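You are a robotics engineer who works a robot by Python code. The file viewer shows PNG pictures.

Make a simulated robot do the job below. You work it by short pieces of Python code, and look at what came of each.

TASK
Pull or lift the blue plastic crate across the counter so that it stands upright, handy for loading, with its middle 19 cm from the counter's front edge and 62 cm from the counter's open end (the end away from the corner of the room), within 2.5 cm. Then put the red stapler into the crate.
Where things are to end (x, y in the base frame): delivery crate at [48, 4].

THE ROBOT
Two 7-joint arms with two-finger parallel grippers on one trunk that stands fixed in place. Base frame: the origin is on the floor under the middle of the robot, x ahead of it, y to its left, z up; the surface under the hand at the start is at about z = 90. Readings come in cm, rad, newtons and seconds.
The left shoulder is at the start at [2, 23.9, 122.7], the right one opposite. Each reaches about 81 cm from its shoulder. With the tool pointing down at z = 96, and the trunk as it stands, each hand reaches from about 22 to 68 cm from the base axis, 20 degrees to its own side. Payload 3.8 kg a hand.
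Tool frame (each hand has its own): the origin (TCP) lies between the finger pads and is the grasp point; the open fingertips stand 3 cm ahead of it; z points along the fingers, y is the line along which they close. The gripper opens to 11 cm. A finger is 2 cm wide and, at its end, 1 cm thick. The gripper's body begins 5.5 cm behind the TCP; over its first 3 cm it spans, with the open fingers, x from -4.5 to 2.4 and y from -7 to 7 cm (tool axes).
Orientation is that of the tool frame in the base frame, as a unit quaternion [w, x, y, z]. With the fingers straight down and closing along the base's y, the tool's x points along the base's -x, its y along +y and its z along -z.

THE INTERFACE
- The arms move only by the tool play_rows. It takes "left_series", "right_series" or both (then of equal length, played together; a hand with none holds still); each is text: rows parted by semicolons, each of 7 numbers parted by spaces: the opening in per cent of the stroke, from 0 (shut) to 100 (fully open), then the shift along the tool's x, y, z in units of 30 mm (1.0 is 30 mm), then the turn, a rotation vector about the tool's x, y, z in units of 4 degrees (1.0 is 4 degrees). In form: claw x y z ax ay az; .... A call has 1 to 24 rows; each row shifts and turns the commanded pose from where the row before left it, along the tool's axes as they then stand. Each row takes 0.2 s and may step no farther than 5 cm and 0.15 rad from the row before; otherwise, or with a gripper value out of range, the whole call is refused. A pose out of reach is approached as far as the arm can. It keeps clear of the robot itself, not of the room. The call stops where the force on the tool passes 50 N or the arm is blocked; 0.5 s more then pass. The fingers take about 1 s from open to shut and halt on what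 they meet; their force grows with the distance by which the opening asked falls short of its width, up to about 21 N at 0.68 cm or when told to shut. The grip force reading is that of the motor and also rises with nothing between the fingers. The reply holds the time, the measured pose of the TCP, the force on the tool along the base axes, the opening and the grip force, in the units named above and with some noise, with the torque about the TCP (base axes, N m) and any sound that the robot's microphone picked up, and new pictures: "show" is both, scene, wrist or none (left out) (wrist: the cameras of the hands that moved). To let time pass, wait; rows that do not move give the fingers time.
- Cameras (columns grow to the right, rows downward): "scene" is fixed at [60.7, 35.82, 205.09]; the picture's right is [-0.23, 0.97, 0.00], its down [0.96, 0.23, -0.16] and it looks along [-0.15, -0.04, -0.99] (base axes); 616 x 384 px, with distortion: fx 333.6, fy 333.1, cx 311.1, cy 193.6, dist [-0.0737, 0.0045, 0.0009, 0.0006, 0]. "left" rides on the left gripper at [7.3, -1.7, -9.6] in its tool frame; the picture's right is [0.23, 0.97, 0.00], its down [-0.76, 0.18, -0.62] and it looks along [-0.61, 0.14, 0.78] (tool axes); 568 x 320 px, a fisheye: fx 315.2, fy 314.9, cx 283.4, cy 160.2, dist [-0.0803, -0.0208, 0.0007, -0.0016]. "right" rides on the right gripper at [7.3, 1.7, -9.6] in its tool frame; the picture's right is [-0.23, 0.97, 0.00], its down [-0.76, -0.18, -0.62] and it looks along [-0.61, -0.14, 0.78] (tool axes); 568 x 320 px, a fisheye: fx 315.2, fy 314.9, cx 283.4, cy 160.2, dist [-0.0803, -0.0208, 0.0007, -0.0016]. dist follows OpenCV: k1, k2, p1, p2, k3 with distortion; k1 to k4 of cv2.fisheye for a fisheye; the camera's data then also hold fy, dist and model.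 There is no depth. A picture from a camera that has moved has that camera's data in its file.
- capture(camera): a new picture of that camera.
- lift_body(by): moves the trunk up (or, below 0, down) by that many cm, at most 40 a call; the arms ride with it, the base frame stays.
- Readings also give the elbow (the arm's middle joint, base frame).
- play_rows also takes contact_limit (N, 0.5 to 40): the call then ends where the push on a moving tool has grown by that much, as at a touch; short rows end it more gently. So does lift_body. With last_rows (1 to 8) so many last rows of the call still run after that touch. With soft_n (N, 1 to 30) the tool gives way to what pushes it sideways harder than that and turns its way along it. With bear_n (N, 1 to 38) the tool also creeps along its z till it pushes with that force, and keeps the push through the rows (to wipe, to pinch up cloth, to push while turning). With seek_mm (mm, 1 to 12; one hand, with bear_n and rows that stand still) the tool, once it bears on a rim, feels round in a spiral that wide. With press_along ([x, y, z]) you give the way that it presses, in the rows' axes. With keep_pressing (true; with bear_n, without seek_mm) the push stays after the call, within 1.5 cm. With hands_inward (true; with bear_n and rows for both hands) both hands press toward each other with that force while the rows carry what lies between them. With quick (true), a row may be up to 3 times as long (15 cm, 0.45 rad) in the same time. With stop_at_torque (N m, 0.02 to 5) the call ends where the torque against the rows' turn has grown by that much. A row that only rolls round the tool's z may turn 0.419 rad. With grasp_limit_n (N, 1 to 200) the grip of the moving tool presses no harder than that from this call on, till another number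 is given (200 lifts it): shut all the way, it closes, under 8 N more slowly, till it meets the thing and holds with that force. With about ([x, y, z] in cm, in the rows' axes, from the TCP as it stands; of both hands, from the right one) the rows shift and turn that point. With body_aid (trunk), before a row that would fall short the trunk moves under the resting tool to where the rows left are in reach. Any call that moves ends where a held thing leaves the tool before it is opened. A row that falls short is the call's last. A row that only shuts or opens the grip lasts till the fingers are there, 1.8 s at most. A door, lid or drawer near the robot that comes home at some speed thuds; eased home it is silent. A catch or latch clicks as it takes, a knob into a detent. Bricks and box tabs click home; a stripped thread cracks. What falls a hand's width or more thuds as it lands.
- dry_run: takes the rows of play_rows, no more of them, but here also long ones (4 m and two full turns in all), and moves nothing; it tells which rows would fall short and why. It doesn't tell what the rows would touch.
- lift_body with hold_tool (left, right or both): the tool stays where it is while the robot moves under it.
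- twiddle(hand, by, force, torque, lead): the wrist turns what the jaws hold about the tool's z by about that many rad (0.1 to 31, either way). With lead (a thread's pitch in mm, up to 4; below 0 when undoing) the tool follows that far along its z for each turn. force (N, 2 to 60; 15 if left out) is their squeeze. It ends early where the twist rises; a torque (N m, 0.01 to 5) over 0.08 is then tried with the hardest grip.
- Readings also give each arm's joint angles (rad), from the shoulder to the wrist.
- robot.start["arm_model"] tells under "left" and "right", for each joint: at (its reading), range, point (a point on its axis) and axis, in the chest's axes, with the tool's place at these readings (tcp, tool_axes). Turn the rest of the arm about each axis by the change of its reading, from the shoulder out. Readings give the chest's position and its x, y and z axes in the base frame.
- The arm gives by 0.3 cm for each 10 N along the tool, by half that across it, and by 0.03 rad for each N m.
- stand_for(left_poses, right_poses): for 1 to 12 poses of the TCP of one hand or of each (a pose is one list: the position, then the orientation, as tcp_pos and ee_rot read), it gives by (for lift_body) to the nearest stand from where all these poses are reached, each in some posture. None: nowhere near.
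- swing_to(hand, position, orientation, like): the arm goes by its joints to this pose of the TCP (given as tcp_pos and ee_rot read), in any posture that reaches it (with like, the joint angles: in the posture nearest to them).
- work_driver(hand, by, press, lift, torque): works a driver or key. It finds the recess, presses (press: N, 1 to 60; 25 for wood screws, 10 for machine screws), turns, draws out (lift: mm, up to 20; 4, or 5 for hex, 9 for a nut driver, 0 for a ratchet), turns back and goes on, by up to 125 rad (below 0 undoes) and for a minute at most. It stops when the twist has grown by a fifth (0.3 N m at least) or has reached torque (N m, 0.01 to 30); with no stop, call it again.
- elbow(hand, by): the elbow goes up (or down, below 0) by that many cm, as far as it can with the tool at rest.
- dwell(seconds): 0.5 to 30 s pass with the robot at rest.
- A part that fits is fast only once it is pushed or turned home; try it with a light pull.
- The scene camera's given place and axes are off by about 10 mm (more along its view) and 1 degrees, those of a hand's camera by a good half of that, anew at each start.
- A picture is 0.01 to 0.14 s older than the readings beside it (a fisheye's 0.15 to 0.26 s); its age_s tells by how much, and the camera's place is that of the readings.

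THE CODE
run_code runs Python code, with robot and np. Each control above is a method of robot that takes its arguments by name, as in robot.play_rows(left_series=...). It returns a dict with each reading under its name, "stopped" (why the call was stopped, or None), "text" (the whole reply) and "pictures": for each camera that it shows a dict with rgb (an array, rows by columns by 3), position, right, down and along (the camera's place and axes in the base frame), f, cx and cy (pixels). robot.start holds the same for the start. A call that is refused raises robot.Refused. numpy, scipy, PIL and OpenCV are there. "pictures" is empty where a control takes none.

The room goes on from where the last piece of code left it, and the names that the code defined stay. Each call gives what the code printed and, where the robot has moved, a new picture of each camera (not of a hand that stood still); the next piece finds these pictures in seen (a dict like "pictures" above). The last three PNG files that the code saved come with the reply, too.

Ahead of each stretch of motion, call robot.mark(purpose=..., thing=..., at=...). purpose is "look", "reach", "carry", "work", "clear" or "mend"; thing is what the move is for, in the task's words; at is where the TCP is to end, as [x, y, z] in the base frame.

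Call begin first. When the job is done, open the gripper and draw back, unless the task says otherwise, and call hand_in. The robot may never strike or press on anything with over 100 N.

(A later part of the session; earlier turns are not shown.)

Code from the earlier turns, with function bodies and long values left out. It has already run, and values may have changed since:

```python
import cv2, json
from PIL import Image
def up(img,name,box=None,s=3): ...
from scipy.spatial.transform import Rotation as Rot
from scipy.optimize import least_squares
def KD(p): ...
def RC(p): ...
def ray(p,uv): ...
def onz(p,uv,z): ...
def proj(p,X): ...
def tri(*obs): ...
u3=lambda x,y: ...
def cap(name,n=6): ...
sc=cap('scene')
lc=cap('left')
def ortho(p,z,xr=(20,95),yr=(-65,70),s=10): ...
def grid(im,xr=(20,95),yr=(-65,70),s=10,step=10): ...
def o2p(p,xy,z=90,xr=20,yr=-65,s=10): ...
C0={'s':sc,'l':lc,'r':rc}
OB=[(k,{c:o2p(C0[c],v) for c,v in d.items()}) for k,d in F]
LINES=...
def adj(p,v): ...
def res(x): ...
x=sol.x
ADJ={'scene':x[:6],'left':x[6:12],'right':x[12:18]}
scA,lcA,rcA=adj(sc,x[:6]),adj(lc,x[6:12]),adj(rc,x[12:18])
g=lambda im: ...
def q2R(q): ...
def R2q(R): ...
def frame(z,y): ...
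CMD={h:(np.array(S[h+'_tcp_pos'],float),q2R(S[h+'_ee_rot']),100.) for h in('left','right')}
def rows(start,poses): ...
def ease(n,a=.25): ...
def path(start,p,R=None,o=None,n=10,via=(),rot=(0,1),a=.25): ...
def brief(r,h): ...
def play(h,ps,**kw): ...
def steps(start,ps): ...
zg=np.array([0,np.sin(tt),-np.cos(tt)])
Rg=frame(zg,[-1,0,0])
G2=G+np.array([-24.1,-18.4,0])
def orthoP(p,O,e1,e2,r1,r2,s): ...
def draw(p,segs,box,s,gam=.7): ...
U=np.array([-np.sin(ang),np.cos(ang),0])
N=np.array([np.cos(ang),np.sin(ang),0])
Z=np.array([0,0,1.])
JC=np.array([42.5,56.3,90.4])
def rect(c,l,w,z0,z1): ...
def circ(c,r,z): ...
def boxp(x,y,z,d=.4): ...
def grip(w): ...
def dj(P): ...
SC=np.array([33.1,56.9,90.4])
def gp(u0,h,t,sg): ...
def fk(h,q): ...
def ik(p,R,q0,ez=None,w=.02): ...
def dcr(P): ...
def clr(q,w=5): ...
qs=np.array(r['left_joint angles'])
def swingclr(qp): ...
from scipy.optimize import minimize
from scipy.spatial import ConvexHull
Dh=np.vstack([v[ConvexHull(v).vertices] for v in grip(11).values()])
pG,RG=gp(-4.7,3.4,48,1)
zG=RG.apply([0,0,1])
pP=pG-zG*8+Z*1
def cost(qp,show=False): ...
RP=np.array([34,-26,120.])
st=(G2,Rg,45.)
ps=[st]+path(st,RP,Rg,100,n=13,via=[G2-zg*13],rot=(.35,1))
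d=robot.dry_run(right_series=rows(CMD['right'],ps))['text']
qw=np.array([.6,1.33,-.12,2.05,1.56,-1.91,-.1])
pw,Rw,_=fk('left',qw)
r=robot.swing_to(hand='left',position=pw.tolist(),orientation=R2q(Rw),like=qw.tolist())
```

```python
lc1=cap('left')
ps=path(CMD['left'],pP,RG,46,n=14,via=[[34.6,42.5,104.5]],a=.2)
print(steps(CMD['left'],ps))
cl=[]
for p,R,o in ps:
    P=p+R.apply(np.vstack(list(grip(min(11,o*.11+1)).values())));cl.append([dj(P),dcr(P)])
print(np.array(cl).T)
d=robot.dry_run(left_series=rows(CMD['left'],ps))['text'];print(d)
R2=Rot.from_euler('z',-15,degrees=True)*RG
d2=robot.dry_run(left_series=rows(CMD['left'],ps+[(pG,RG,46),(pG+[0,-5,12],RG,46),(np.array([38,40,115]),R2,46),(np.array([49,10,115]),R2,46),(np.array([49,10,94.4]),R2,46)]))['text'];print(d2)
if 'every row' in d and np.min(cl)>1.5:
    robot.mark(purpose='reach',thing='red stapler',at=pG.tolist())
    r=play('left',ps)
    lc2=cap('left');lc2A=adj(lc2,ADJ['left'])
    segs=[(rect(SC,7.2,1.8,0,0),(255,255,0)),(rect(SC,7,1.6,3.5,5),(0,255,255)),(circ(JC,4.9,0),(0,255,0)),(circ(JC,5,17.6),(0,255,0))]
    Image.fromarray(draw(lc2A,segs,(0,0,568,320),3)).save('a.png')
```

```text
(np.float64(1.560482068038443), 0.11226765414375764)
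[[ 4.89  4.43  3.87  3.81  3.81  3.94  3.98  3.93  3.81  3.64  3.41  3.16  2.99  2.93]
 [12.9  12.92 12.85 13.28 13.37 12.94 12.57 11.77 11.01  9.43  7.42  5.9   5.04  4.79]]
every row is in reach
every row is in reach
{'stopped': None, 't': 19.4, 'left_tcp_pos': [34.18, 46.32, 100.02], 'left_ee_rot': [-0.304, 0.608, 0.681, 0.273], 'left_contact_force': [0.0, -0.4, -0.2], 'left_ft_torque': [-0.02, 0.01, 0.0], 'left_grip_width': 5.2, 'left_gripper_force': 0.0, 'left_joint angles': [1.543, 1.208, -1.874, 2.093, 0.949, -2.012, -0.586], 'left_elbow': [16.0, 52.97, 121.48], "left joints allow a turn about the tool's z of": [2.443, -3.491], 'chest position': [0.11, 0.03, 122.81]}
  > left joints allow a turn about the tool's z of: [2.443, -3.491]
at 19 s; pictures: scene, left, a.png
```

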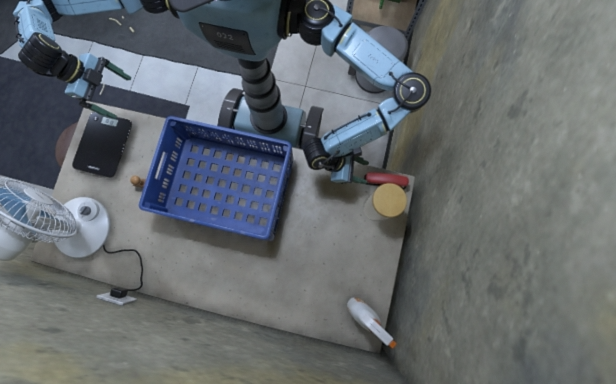

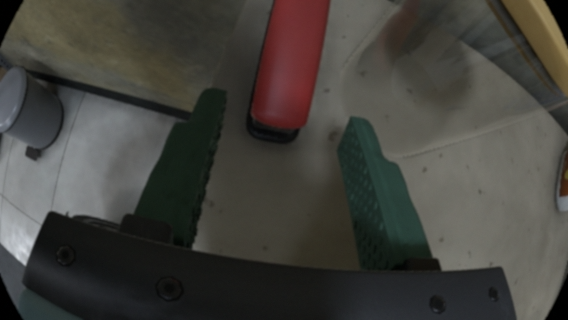

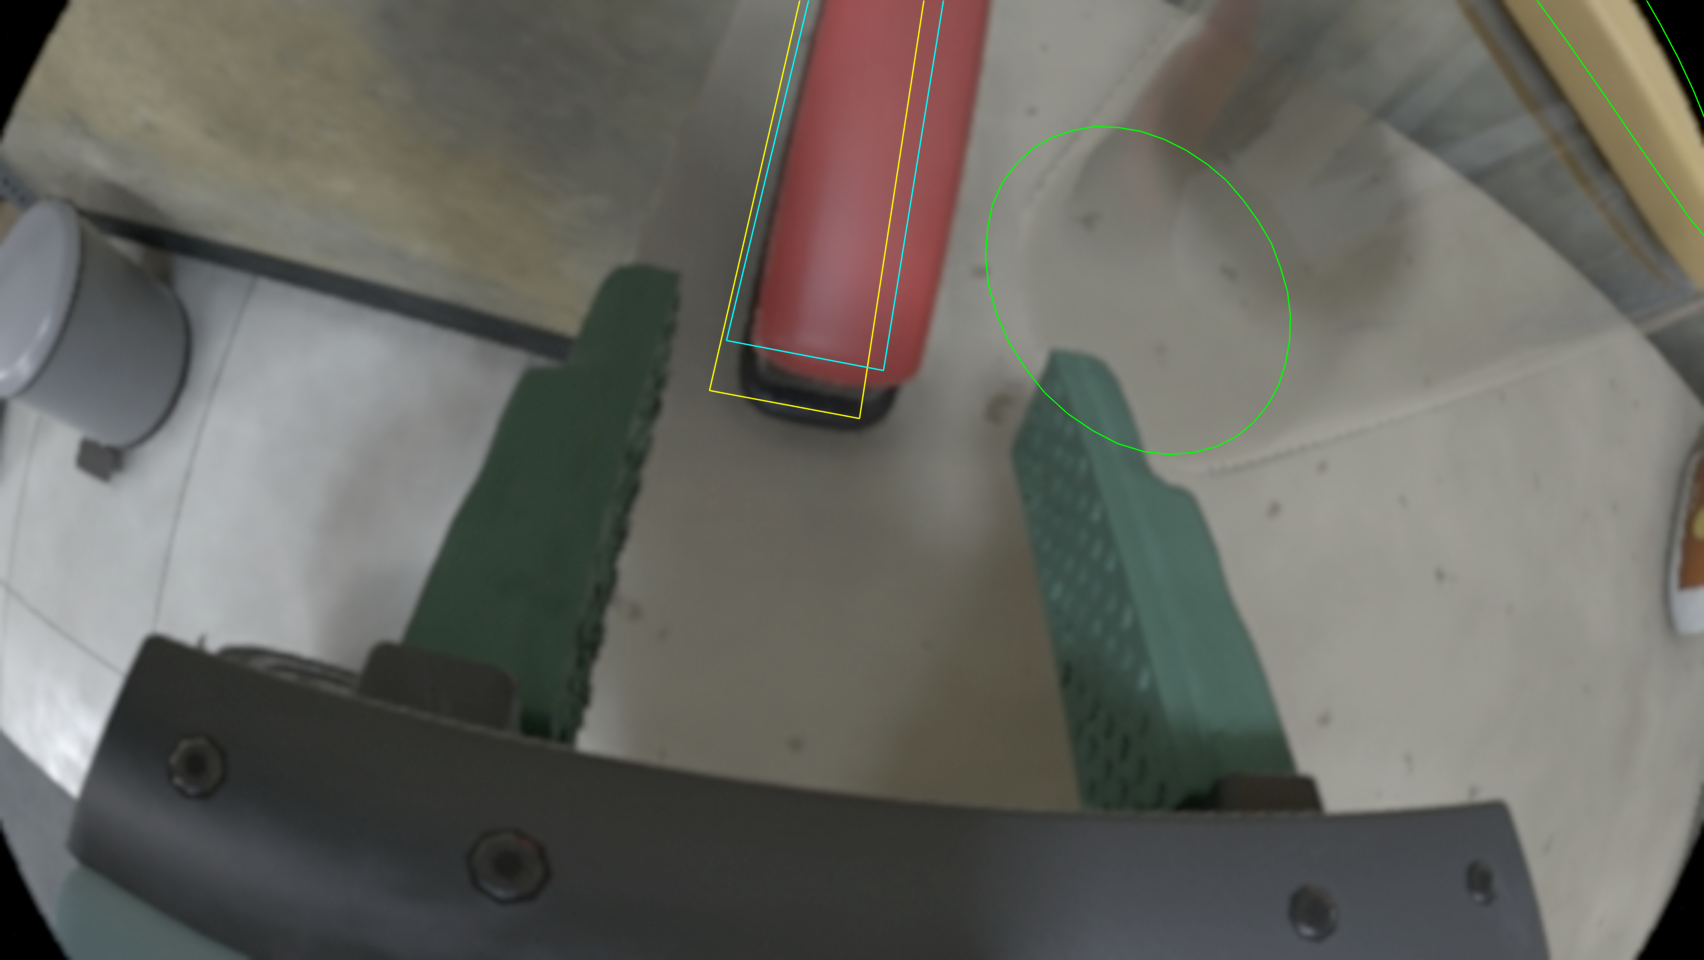

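```python
pT=np.array(r['left_tcp_pos']);RT=q2R(r['left_ee_rot'])
for nm,c in(('raw',lc2),('adj',lc2A)):
    print(nm,(proj(c,pT+RT.apply([[1,-2.6,3],[1,2.6,3],[-1,2.6,3],[1,-5.5,3],[-1,-5.5,3],[1,5.5,3],[-1,5.5,3]]))*3+1).round(0).tolist())
kw=dict(xr=(26,60),yr=(34,68),s=20)
def enh(im):
    g=im.astype(float);b=cv2.GaussianBlur(g,(0,0),15);return np.clip(b*1.2+(g-b)*3,0,255).astype(np.uint8)
ims=[grid(enh(ortho(p,90.4,**kw)),step=5,**kw) for p in(scA,lcA,adj(lc1,ADJ['left']),lc2A)]
Image.fromarray(np.vstack([np.hstack(ims[:2]),np.hstack(ims[2:])])).save('b.png')
```

```text
raw [[684.0, 270.0], [1020.0, 339.0], [982.0, 441.0], [502.0, 241.0], [497.0, 351.0], [1182.0, 380.0], [1137.0, 473.0]]
adj [[660.0, 276.0], [998.0, 343.0], [960.0, 445.0], [478.0, 248.0], [475.0, 357.0], [1163.0, 383.0], [1117.0, 477.0]]
at 19 s; pictures: b.png
```

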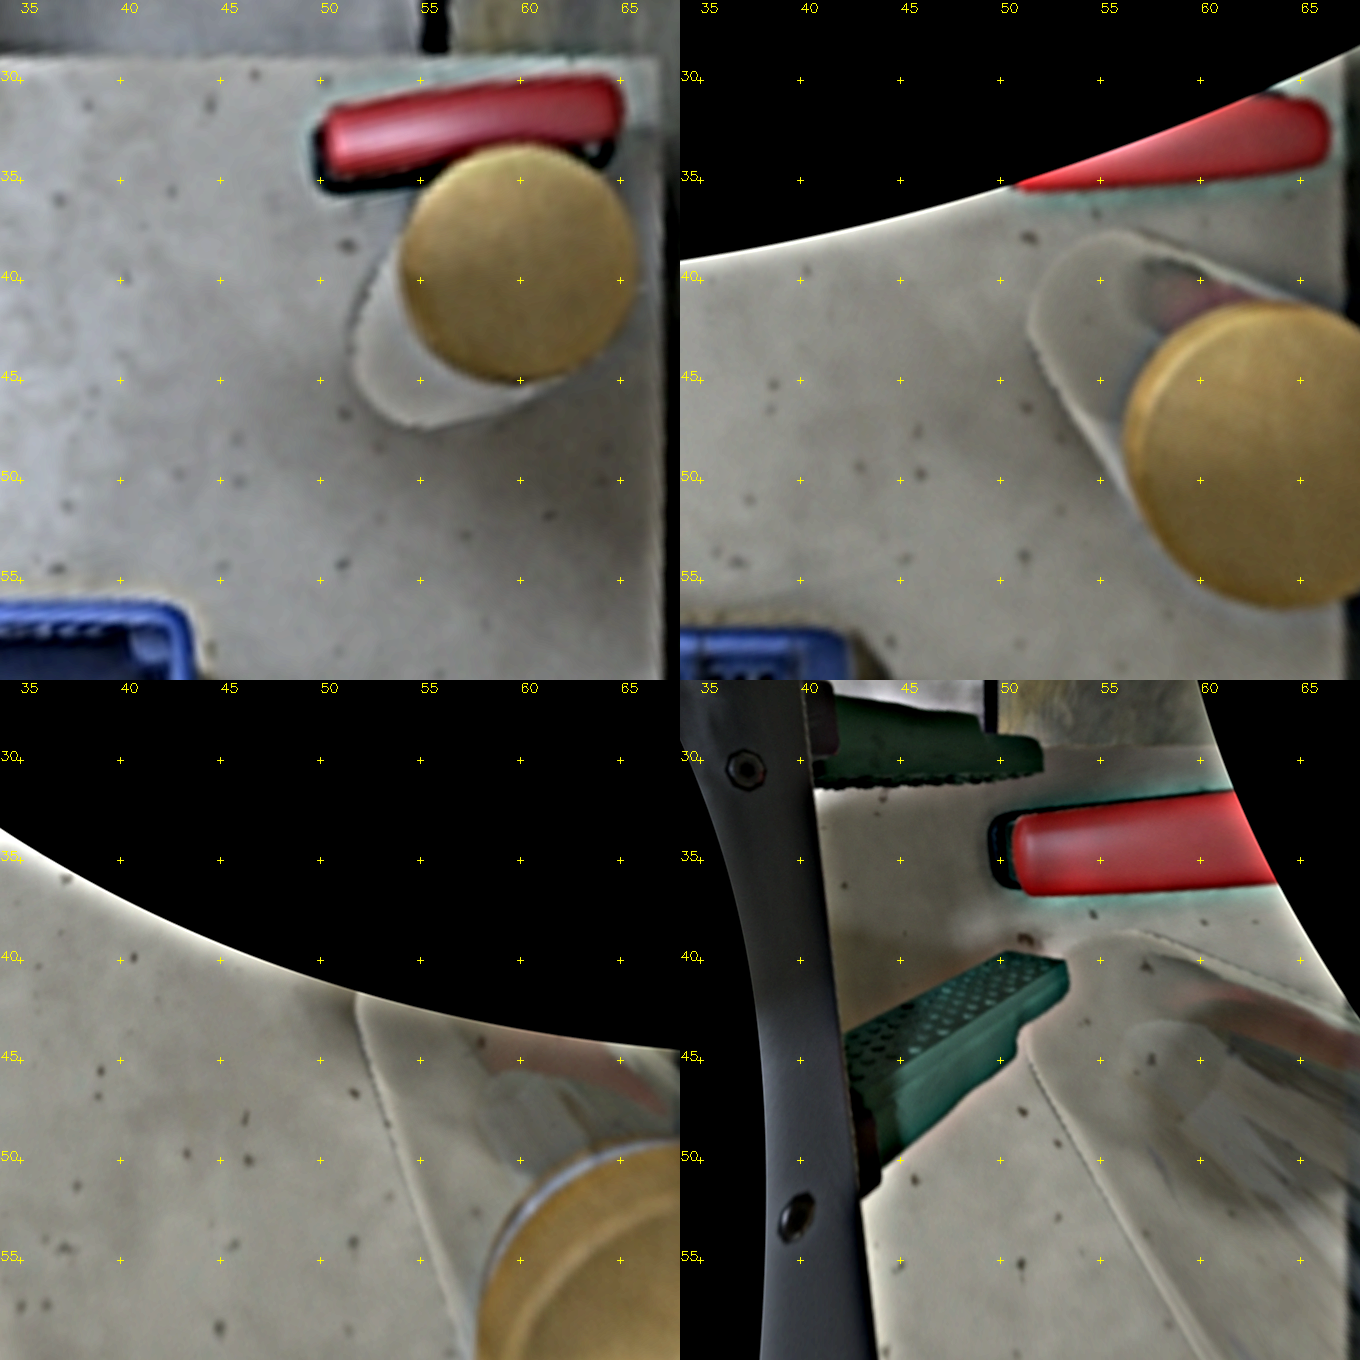

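```python
lc1A=adj(lc1,ADJ['left'])
C0['1']=lc1;C0['2']=lc2;VA={'s':scA,'l':lcA,'1':lc1A,'2':lc2A}
NF=[{'s':(347,245),'l':(349,237),'2':(345,260)},{'s':(345,414),'l':(345,407),'1':(354,413),'2':(342,431)},
{'s':(343,564),'l':(345,556),'1':(353,562),'2':(341,585)},{'s':(222,566),'l':(228,557),'1':(234,565),'2':(218,586)},
{'s':(180,472),'l':(180,467),'1':(187,473)},{'l':(417,214),'2':(413,235)},{'1':(389,444),'2':(378,463)},
{'s':(239,482),'l':(241,474),'1':(249,480),'2':(235,499)},{'s':(210,105),'2':(201,118)},{'s':(127,277),'l':(127,271),'1':(134,277)}]
OB2=OB+[('c',{c:o2p(VA[c],v,90.4,26,34,20) for c,v in d.items()}) for d in NF]
FT=[((1,-2.6),(680,272)),((1,2.6),(1051,351)),((-1,2.6),(1013,452)),((1,-5.5),(483,243)),((-1,-5.5),(480,345)),((1,5.5),(1222,392)),((-1,5.5),(1174,485))]
def res2(x):
    C={c:adj(C0[c],x[6*i:6*i+6]) for c,i in zip('slr12',(0,1,2,1,1))}
    zc,zh=x[18:20];L=x[20:24];fg=x[24:27];X=x[27:].reshape(-1,3);r=[]
    r+=list(x[:6]/[.6,.6,1,.6,.6,.6])+list(x[6:18]/.4)+list((fg-[.95,.1,3])/[.1,.12,.15])
    r+=[(zc-90)/.5,(zh-zc-.8)/.7,(L[1]-29)/.45,(L[2]+58)/.45]
    for (a,b),uv in FT: r+=list((proj(C['2'],pT+RT.apply([a*fg[0],b+np.sign(b)*fg[1],fg[2]]))[0]-u3(*uv))/1.)
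    for (k,d),Xi in zip(OB2,X):
        for c,uv in d.items(): r+=list((proj(C[c],Xi)[0]-uv)/(1.2 if c in'12' else .7))
        if k in('c','corner'): r.append((Xi[2]-zc)/.02)
        if k=='h': r.append((Xi[2]-zh)/.1)
    for (n,ax,pts),l in zip(LINES,L):
        for c,xy in pts: r.append((onz(C[c],o2p(C0[c],xy),zc)[ax]-l)/.2)
    return np.array(r)
x0=np.r_[x[:24],.95,.1,3,np.ravel([tri(*[(C0[c],uv) for c,uv in d.items()])[0] for k,d in OB2])]
sol=least_squares(res2,x0);y=sol.x
print(y[:18].reshape(3,6),y[18:27],sol.cost)
ADJ={'scene':y[:6],'left':y[6:12],'right':y[12:18]};ZC=y[18]
lc2B=adj(lc2,ADJ['left']);scB=adj(sc,ADJ['scene']);lcB=adj(lc,ADJ['left'])
loc=lambda P:np.array([(P-SC)@U,(P-SC)@N,P[2]])
for nm,uv,z in(('base L',(741,380),.6),('base R',(897,395),.6),('base rear',(815,427),.3),('base L far',(817,2),.6),('top L',(757,330),3),('top R',(920,365),3),('top L far',(824,2),4),('top R far',(991,2),4),('jar edge',(1024,250),0)):
    print(nm,loc(onz(lc2B,u3(*uv),ZC+z)))
print('jar lid',y[27:].reshape(-1,3)[17],'tcp',loc(pT),'cmd',loc(CMD['left'][0]))
SC[2]=ZC;JC[2]=ZC
segs=[(rect(SC,7.2,1.8,0,0),(255,255,0)),(rect(SC,7,1.6,3.5,5),(0,255,255)),(circ(JC,4.9,0),(0,255,0)),(circ(JC,5,17.6),(0,255,0))]
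Image.fromarray(draw(lc2B,segs,(0,0,568,320),3)).save('a.png')
```

```text
[[-0.05  0.7   1.18 -0.3   0.45 -0.35]
 [-0.35 -0.12  0.77 -0.16  0.49  0.17]
 [-0.55  0.24  0.7  -0.28  0.24  0.27]] [ 90.1   90.93  89.92  29.06 -57.92  66.74   0.92   0.13   2.81] 27.961185939823515
base L [-7.07 -1.57 90.7 ]
base R [-6.73  1.97 90.7 ]
base rear [-7.75  0.27 90.4 ]
base L far [ 3.97 -1.68 90.7 ]
top L [-6.64 -1.48 93.1 ]
top R [-6.7   1.89 93.1 ]
top L far [ 1.25 -1.57 94.1 ]
top R far [ 2.55  2.3  94.1 ]
jar edge [-2.05  4.84 90.1 ]
jar lid [ 42.91  55.78 107.94] tcp [-10.63  -0.12 100.02] cmd [-10.65  -0.   100.15]
at 19 s; pictures: a.png
```

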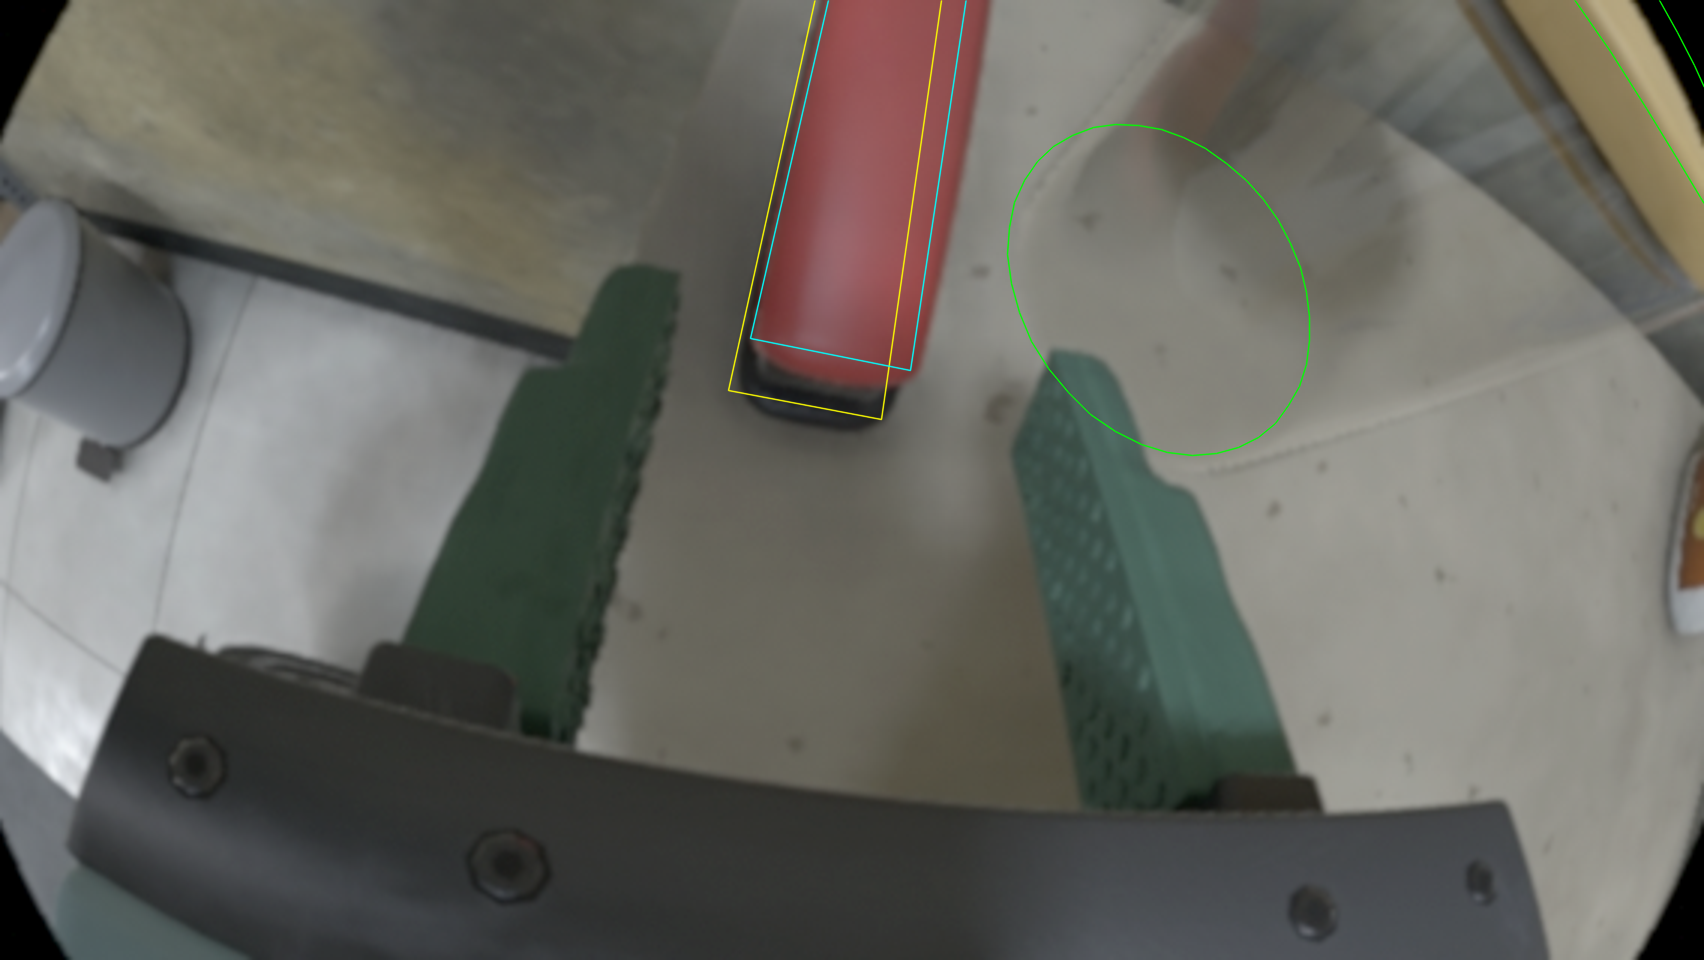

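```python
JC[:2]=[42.9,55.8]
pG=gp(-5.1,3.45,48,1)[0]+N*.15
print(pG,{k:round(dj(pG+RG.apply(v)),1).item() for k,v in grip(5.2).items()})
ps=path(CMD['left'],pG,n=9,a=.3)
robot.mark(purpose='reach',thing='red stapler',at=pG.tolist())
r=play('left',ps)
lc3=adj(cap('left'),ADJ['left']);Image.fromarray(draw(lc3,[],(0,0,568,320),3)).save('a.png')
```

```text
[33.83 51.85 93.55] {'fing': 0.4, 'body': 1.4, 'cam': 4.3, 'wrist': 6.0}
{'stopped': None, 't': 21.7, 'left_tcp_pos': [33.75, 51.75, 93.59], 'left_ee_rot': [-0.304, 0.608, 0.681, 0.273], 'left_contact_force': [0.0, -0.7, -0.5], 'left_ft_torque': [-0.02, 0.01, 0.01], 'left_grip_width': 5.2, 'left_gripper_force': 0.0, 'left_joint angles': [1.421, 1.264, -1.937, 1.953, 0.803, -1.794, -0.639], 'left_elbow': [14.21, 53.63, 119.97], "left joints allow a turn about the tool's z of": [2.443, -3.665], 'chest position': [0.11, -0.0, 122.81]}
  > left joints allow a turn about the tool's z of: [2.443, -3.665]
at 22 s; pictures: scene, left, a.png
```

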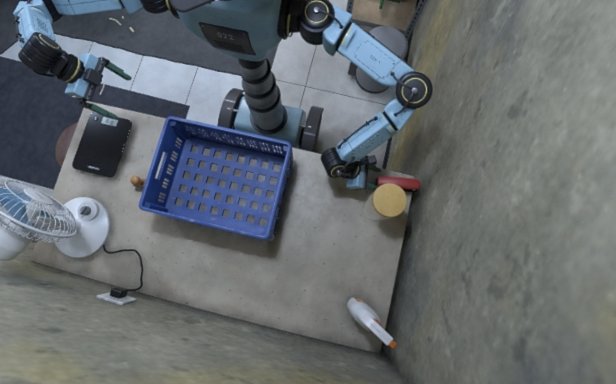

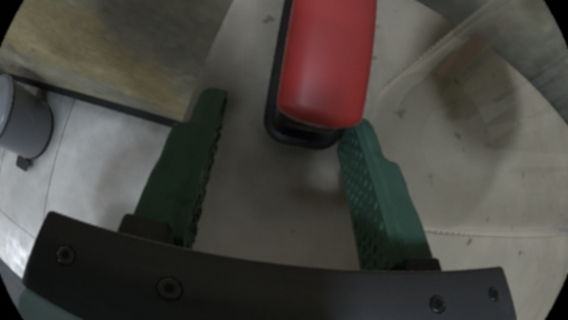

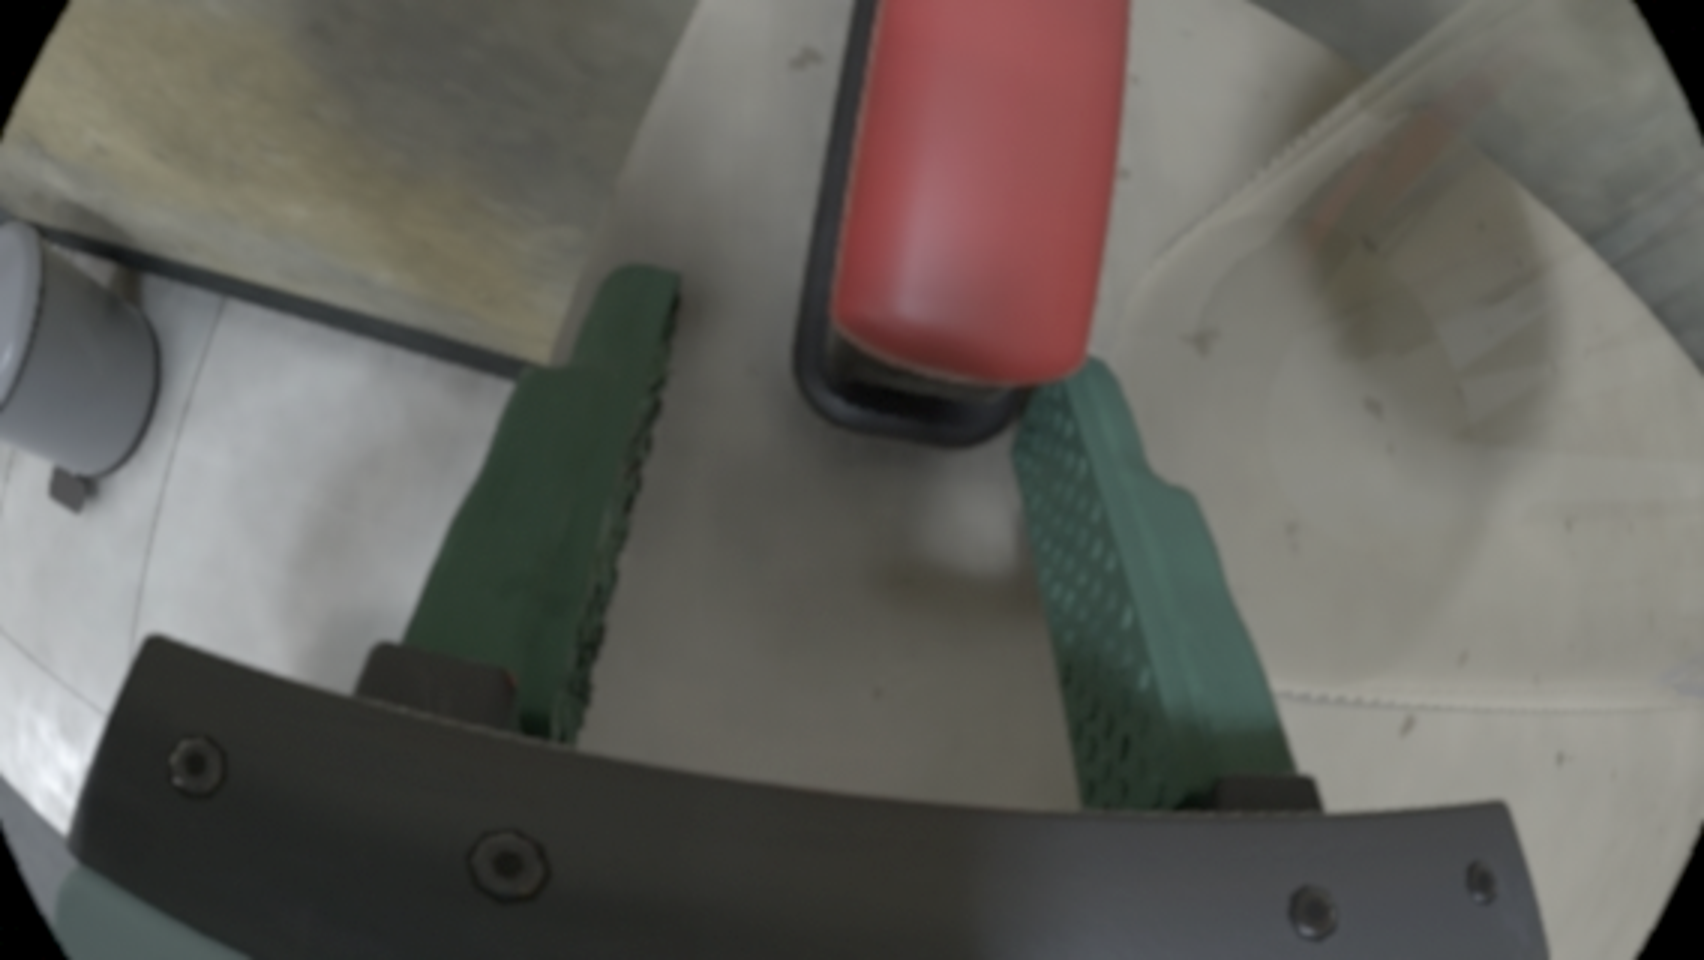

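```python
sc3=adj(cap('scene'),ADJ['scene']);rc3=adj(cap('right'),ADJ['right'])
Image.fromarray(np.vstack([draw(scB,[],(330,160,440,230),10),draw(sc3,[],(330,160,440,230),10)])).save('a.png')
Image.fromarray(draw(rc3,[],(270,140,400,260),8)).save('b.png')
pT3=np.array(r['left_tcp_pos']);RT3=q2R(r['left_ee_rot'])
for nm,uv,z in(('base L',(795,350),.6),('base R',(1030,400),.6),('base rear',(900,441),.3),('base L far',(851,2),.6),('top L',(836,300),3),('top R',(1088,345),3),('top L far',(880,2),3.5),('top R far',(1130,2),3.5),('jar edge',(1120,320),0),('speck',(1203,340),0),('edge',(555,350),0),('edge',(700,2),0)):
    print(nm,loc(onz(lc3,u3(*uv),ZC+z)))
print('speck in lc2',loc(onz(lc2B,u3(1088,219),ZC)),tri((lc3,u3(1203,340)),(lc2B,u3(1088,219))))
for a in(1,-1):
    for b in(-2.6,2.6): print(a,b,loc(pT3+RT3.apply([a,b,3])))
print(r['text'])
```

```text
base L [-2.76 -0.89 90.7 ]
base R [-2.8   2.94 90.7 ]
base rear [-3.8   0.98 90.4 ]
base L far [ 4.28 -1.07 90.7 ]
top L [-2.75 -0.65 93.1 ]
top R [-2.59  2.89 93.1 ]
top L far [ 2.   -0.82 93.6 ]
top R far [ 3.64  3.25 93.6 ]
jar edge [-0.76  4.74 90.1 ]
speck [-0.7   6.52 90.1 ]
edge [-3.27 -4.65 90.1 ]
edge [ 4.07 -3.87 90.1 ]
speck in lc2 [-0.61  6.59 90.1 ] (array([39.68, 56.98, 90.12]), [0.04, 0.04])
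1 -2.6 [-2.28 -2.53 92.33]
1 2.6 [-2.29  2.67 92.34]
-1 -2.6 [-3.62 -2.53 90.84]
-1 2.6 [-3.62  2.67 90.85]
t: 21.7
left_tcp_pos: [33.75, 51.75, 93.59]
left_ee_rot: [-0.304, 0.608, 0.681, 0.273]
left_contact_force: [0.0, -0.7, -0.5]
left_ft_torque: [-0.02, 0.01, 0.01]
left_grip_width: 5.2
left_gripper_force: 0.0
left_joint angles: [1.421, 1.264, -1.937, 1.953, 0.803, -1.794, -0.639]
left_elbow: [14.21, 53.63, 119.97]
right_tcp_pos: [33.86, -26.05, 119.99]
right_ee_rot: [0.165, -0.687, 0.689, 0.162]
right_contact_force: [0.2, 0.0, 0.1]
right_ft_torque: [-0.01, -0.01, 0.01]
right_grip_width: 10.81
right_gripper_force: 0.0
right_joint angles: [1.723, 1.271, -1.26, 2.086, 2.14, -1.567, -0.637]
right_elbow: [14.3, -53.69, 125.73]
left joints allow a turn about the tool's z of: [2.443, -3.665]
trunk travel left (down, up): [-32.3, 24.7]
chest position: [0.11, -0.0, 122.81]
chest axes: [[1.0, 0.0, 0.0001], [0.0, 1.0, 0.0002], [-0.0001, -0.0002, 1.0]]
at 22 s; pictures: a.png, b.png
```

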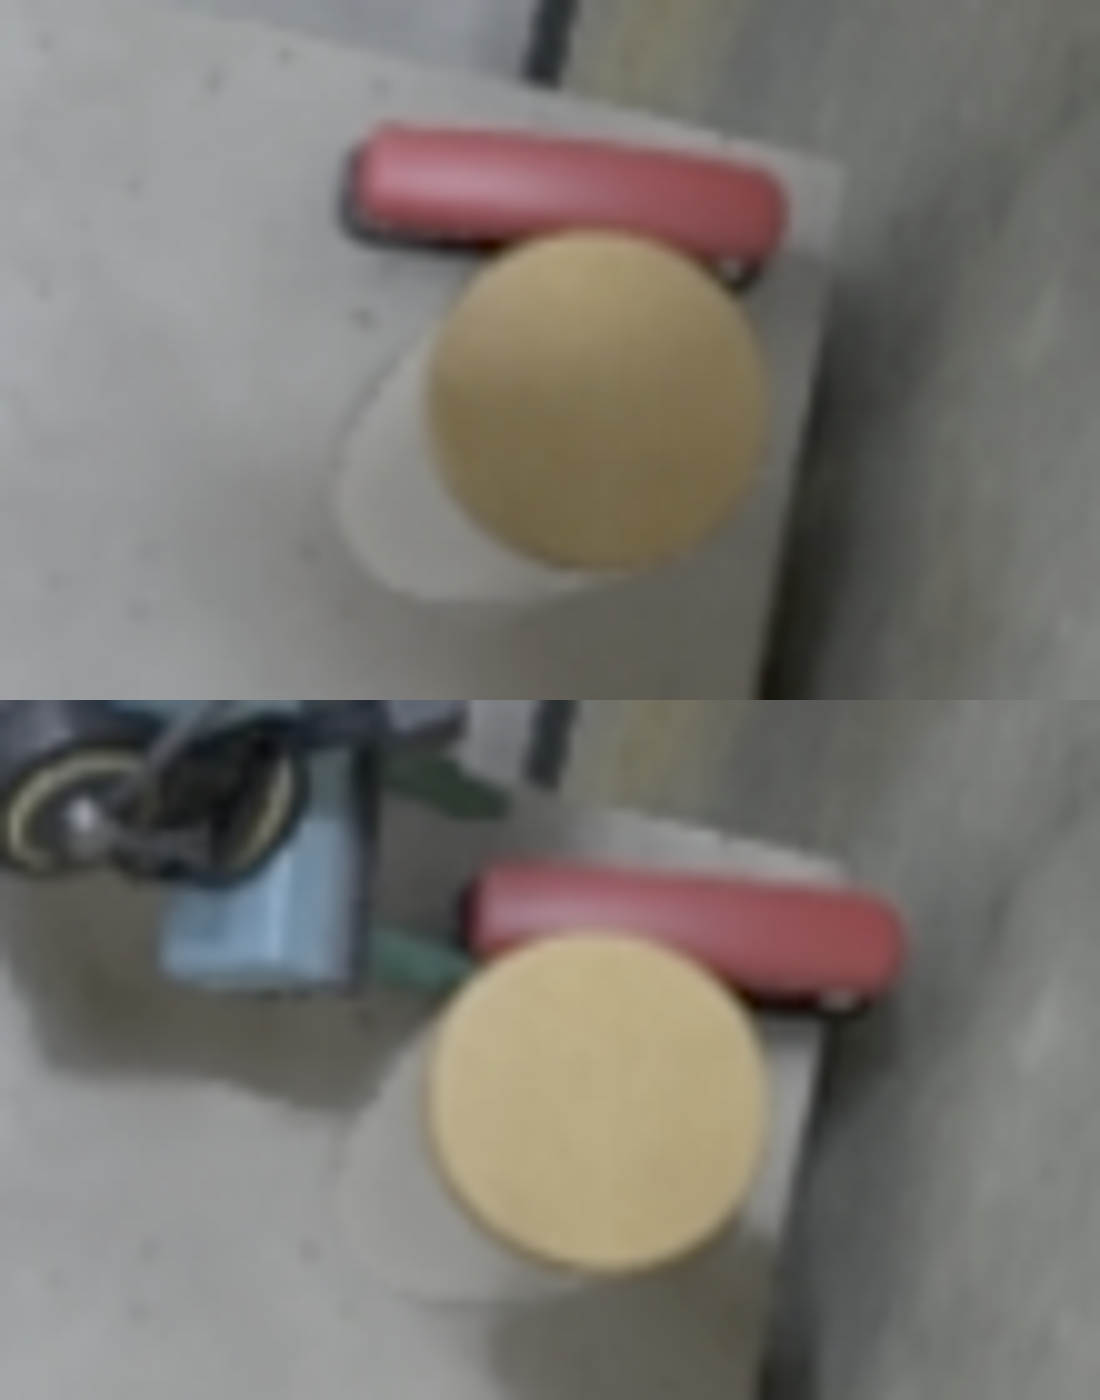

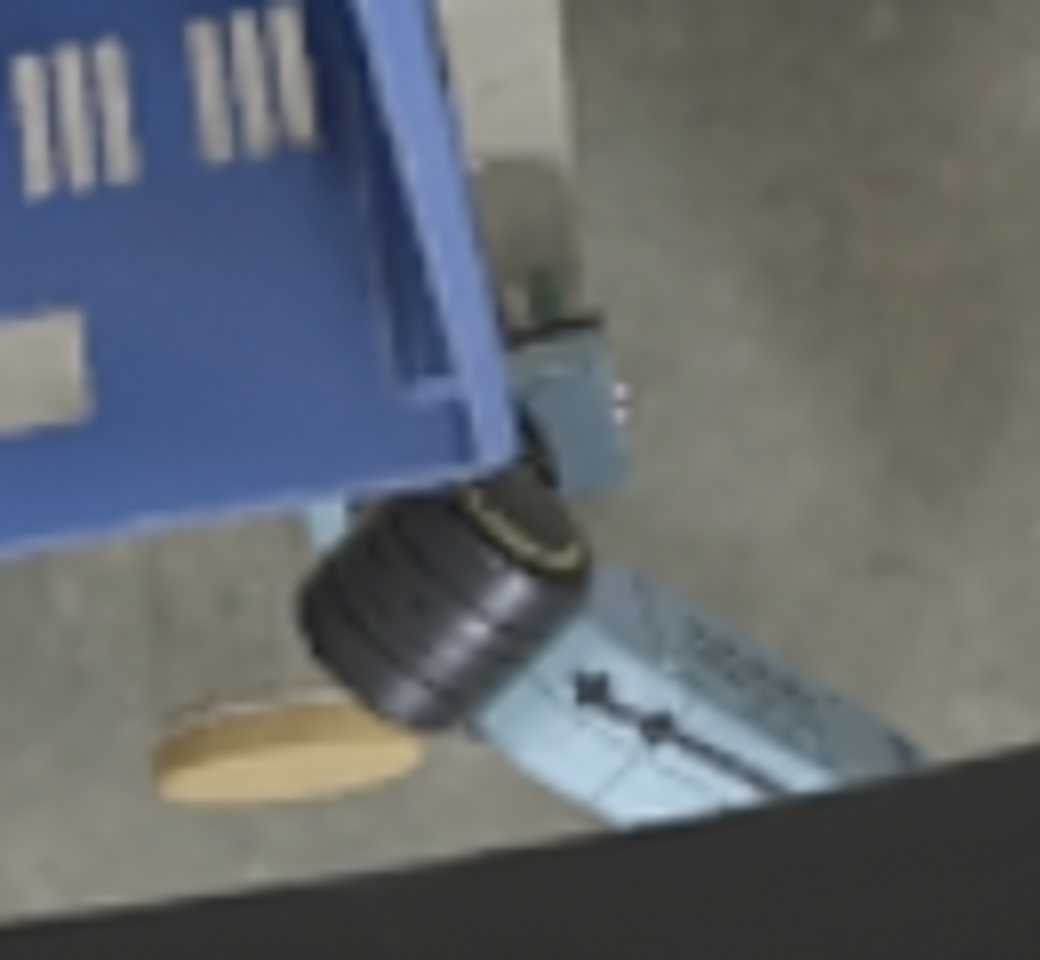

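```python
def ontool(p,uv,ax,val,pT=pT3,RT=RT3):
    o,d=ray(p,uv);o=RT.inv().apply(o-pT);d=RT.inv().apply(d);return o+d*(val-o[ax])/d[ax]
print('right finger inner face edges')
for uv in[(1051,351),(1100,500),(1140,650),(1185,800),(1013,452),(1050,640),(1083,805)]: print(uv,ontool(lc3,u3(*uv),1,2.73))
print('upper faces')
for uv in[(680,272),(607,277),(572,366),(522,370),(490,450),(455,520),(405,640),(1100,362),(1150,475),(1193,493),(1235,600),(1295,770)]: print(uv,ontool(lc3,u3(*uv),0,.95))
# jar from tangent lines
T=[(lc3,(1160,262)),(lc3,(1300,140)),(lc3,(1400,62)),(lc3,(1300,696)),(lc3,(1500,710)),(lc2B,(1040,182)),(lc2B,(1140,62)),(lc2B,(1230,470)),(lc2B,(1450,412)),(lcB,(985,170)),(lcB,(1010,240)),(lcB,(1100,82)),(lcB,(1160,135))]
def rj(v):
    out=[]
    for p,uv in T:
        o,d=ray(p,u3(*uv));d=d[:2]/np.linalg.norm(d[:2]);e=v[:2]-o[:2];out.append(abs(d[0]*e[1]-d[1]*e[0])-v[2])
    return out
s=least_squares(rj,[42.9,55.8,4.8]);print('jar',s.x,loc(np.r_[s.x[:2],0]),s.fun)
JC[:2]=s.x[:2];JR=s.x[2]
ims=[]
for z in(.5,2.8):
    im=orthoP(lc3,SC+Z*z,N,U,(-6,9),(-9,7),55)
    im=(255*(im/255.)**.7).astype(np.uint8)
    for a in range(-6,9):
        cv2.putText(im,str(a),((a+6)*55,14),0,.45,(255,255,0),1)
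        for b in range(-9,7): cv2.drawMarker(im,((a+6)*55,(7-b)*55),(255,255,0),cv2.MARKER_CROSS,5,1)
    for b in range(-9,7): cv2.putText(im,str(b),(0,(7-b)*55),0,.45,(255,255,0),1)
    ims.append(im)
Image.fromarray(np.hstack(ims)).save('a.png')
```

```text
right finger inner face edges
(1051, 351) [0.61 2.73 3.29]
(1100, 500) [ 0.58  2.73 -0.18]
(1140, 650) [ 0.5   2.73 -2.54]
(1185, 800) [ 0.6   2.73 -4.51]
(1013, 452) [-1.25  2.73  3.17]
(1050, 640) [-1.36  2.73 -0.74]
(1083, 805) [-1.31  2.73 -3.34]
upper faces
(680, 272) [ 0.95 -2.82  2.72]
(607, 277) [ 0.95 -3.74  2.23]
(572, 366) [ 0.95 -3.67  0.01]
(522, 370) [ 0.95 -4.2  -0.23]
(490, 450) [ 0.95 -4.12 -1.69]
(455, 520) [ 0.95 -4.15 -2.75]
(405, 640) [ 0.95 -4.16 -4.23]
(1100, 362) [0.95 3.27 2.66]
(1150, 475) [0.95 3.33 0.03]
(1193, 493) [ 0.95  3.91 -0.17]
(1235, 600) [ 0.95  3.88 -2.04]
(1295, 770) [ 0.95  3.89 -4.38]
jar [42.72 55.71  4.82] [-2.27  9.42  0.  ] [ 0.    0.18  0.16 -0.03  0.07  0.08  0.09 -0.03  0.23 -0.18 -0.04 -0.4  -0.12]
at 22 s; pictures: a.png
```

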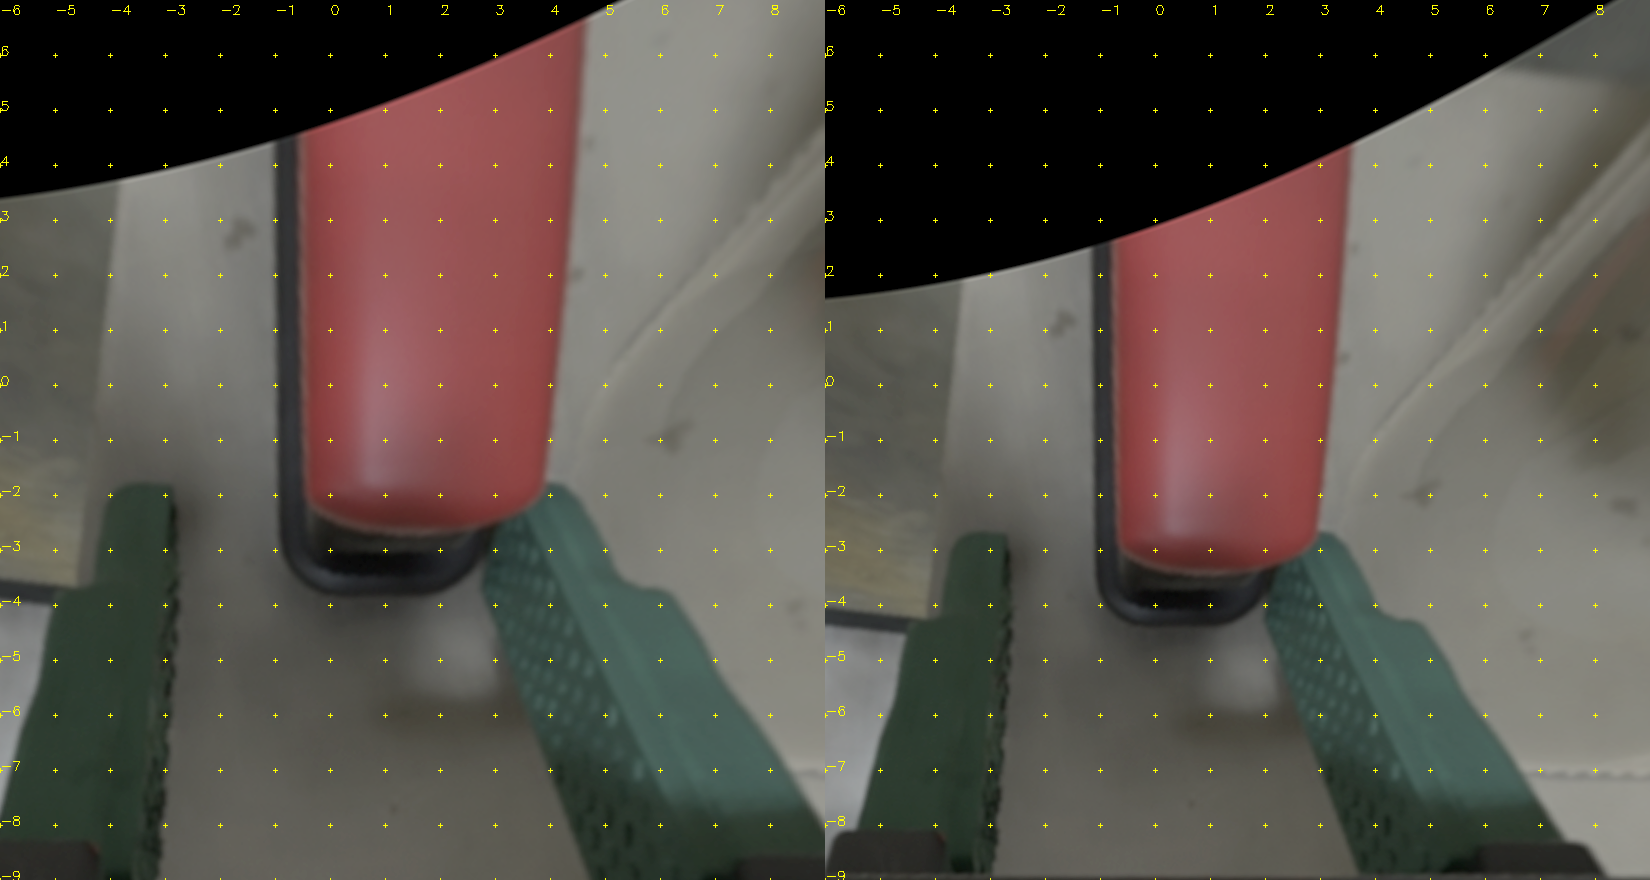

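```python
def dj(P):
    rr=np.where(P[:,2]>105.5,5.1,4.82)
    a=np.linalg.norm(P[:,:2]-JC[:2],axis=1)-rr;b=P[:,2]-108.1
    return np.where((a>0)&(b>0),np.hypot(a,b),np.maximum(a,b)).min()
_g=grip
def grip2(w):
    D=_g(w);h=w/2
    f=np.vstack([boxp((-1,1),(h,h+1),(0,3),.25),boxp((-1,1),(h,h+1.45),(-5.5,-.1),.25)]);D['fing']=np.vstack([f,f*[1,-1,1]]);return D
pH,RH_=gp(-3.5,2.9,62,1);pH=pH+N*.55
p0=CMD['left'][0]
ps=path(CMD['left'],pH,RH_,n=8,via=[p0+N*.5,p0+N*.4+U*.6-Z*.25],rot=(.2,1),a=.25)
for p,R,o in ps: print(loc(p+R.apply([1,2.6,3])),{k:round(dj(p+R.apply(v)),2).item() for k,v in grip2(5.2).items()},round(min((p+R.apply(v))[:,2].min() for v in grip2(5.2).values())-ZC,2))
d=robot.dry_run(left_series=rows(CMD['left'],ps))['text'];print(d)
for yaw,pp in((-15,(49,10)),(-25,(51,10))):
    R2=Rot.from_euler('z',yaw,degrees=True)*RH_
    print(robot.dry_run(left_series=rows(CMD['left'],ps+[(pH-U*4+Z*2,RH_,46),(pH+[1,-11,12],R2,46),(np.array([42,38,114]),R2,46),(np.array([*pp,114]),R2,46),(np.array([*pp,93.8]),R2,46)]))['text'])
```

```text
[-2.2   2.81 92.29] {'fing': 0.79, 'body': 1.44, 'cam': 4.01, 'wrist': 6.08} 0.7
[-2.15  2.95 92.27] {'fing': 0.65, 'body': 1.32, 'cam': 3.85, 'wrist': 5.95} 0.68
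[-1.96  3.08 92.33] {'fing': 0.5, 'body': 1.33, 'cam': 3.84, 'wrist': 6.04} 0.69
[-1.67  3.14 92.4 ] {'fing': 0.37, 'body': 1.33, 'cam': 3.92, 'wrist': 6.15} 0.69
[-1.31  3.16 92.44] {'fing': 0.26, 'body': 1.27, 'cam': 4.02, 'wrist': 6.2} 0.67
[-0.88  3.16 92.46] {'fing': 0.16, 'body': 1.15, 'cam': 4.13, 'wrist': 6.19} 0.65
[-0.51  3.15 92.47] {'fing': 0.09, 'body': 1.01, 'cam': 4.19, 'wrist': 6.14} 0.62
[-0.38  3.15 92.48] {'fing': 0.07, 'body': 0.96, 'cam': 4.21, 'wrist': 6.11} 0.61
every row is in reach
every row is in reach
every row is in reach
at 22 s; pictures: scene
```

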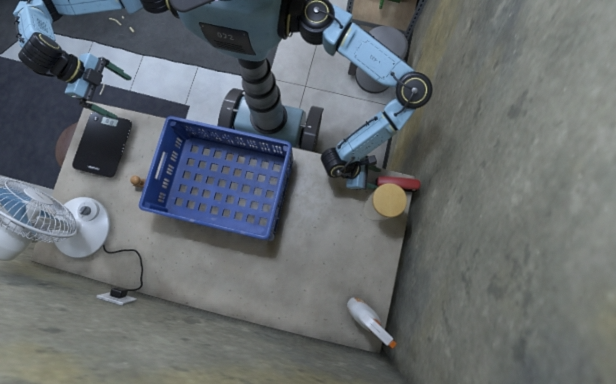

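```python
robot.mark(purpose='mend',thing='red stapler',at=pH.tolist())
r=play('left',ps,contact_limit=5)
print(loc(np.array(r['left_tcp_pos'])))
lc4=adj(cap('left'),ADJ['left']);Image.fromarray(draw(lc4,[],(0,0,568,320),3)).save('a.png')
sc4=adj(cap('scene'),ADJ['scene']);Image.fromarray(draw(sc4,[],(330,160,440,230),10)).save('b.png')
```

```text
{'stopped': None, 't': 23.6, 'left_tcp_pos': [33.97, 53.52, 93.01], 'left_ee_rot': [-0.385, 0.571, 0.639, 0.343], 'left_contact_force': [-0.2, 1.0, -1.1], 'left_ft_torque': [-0.01, 0.02, 0.01], 'left_grip_width': 5.2, 'left_gripper_force': 0.0, 'left_joint angles': [1.367, 1.169, -2.002, 1.862, 0.667, -1.918, -0.59], 'left_elbow': [16.43, 52.45, 118.54], "left joints allow a turn about the tool's z of": [2.618, -3.665], 'chest position': [0.12, 0.03, 122.81]}
  > left joints allow a turn about the tool's z of: [2.618, -3.665]
[-3.46  0.48 93.01]
at 24 s; pictures: scene, left, a.png, b.png
```

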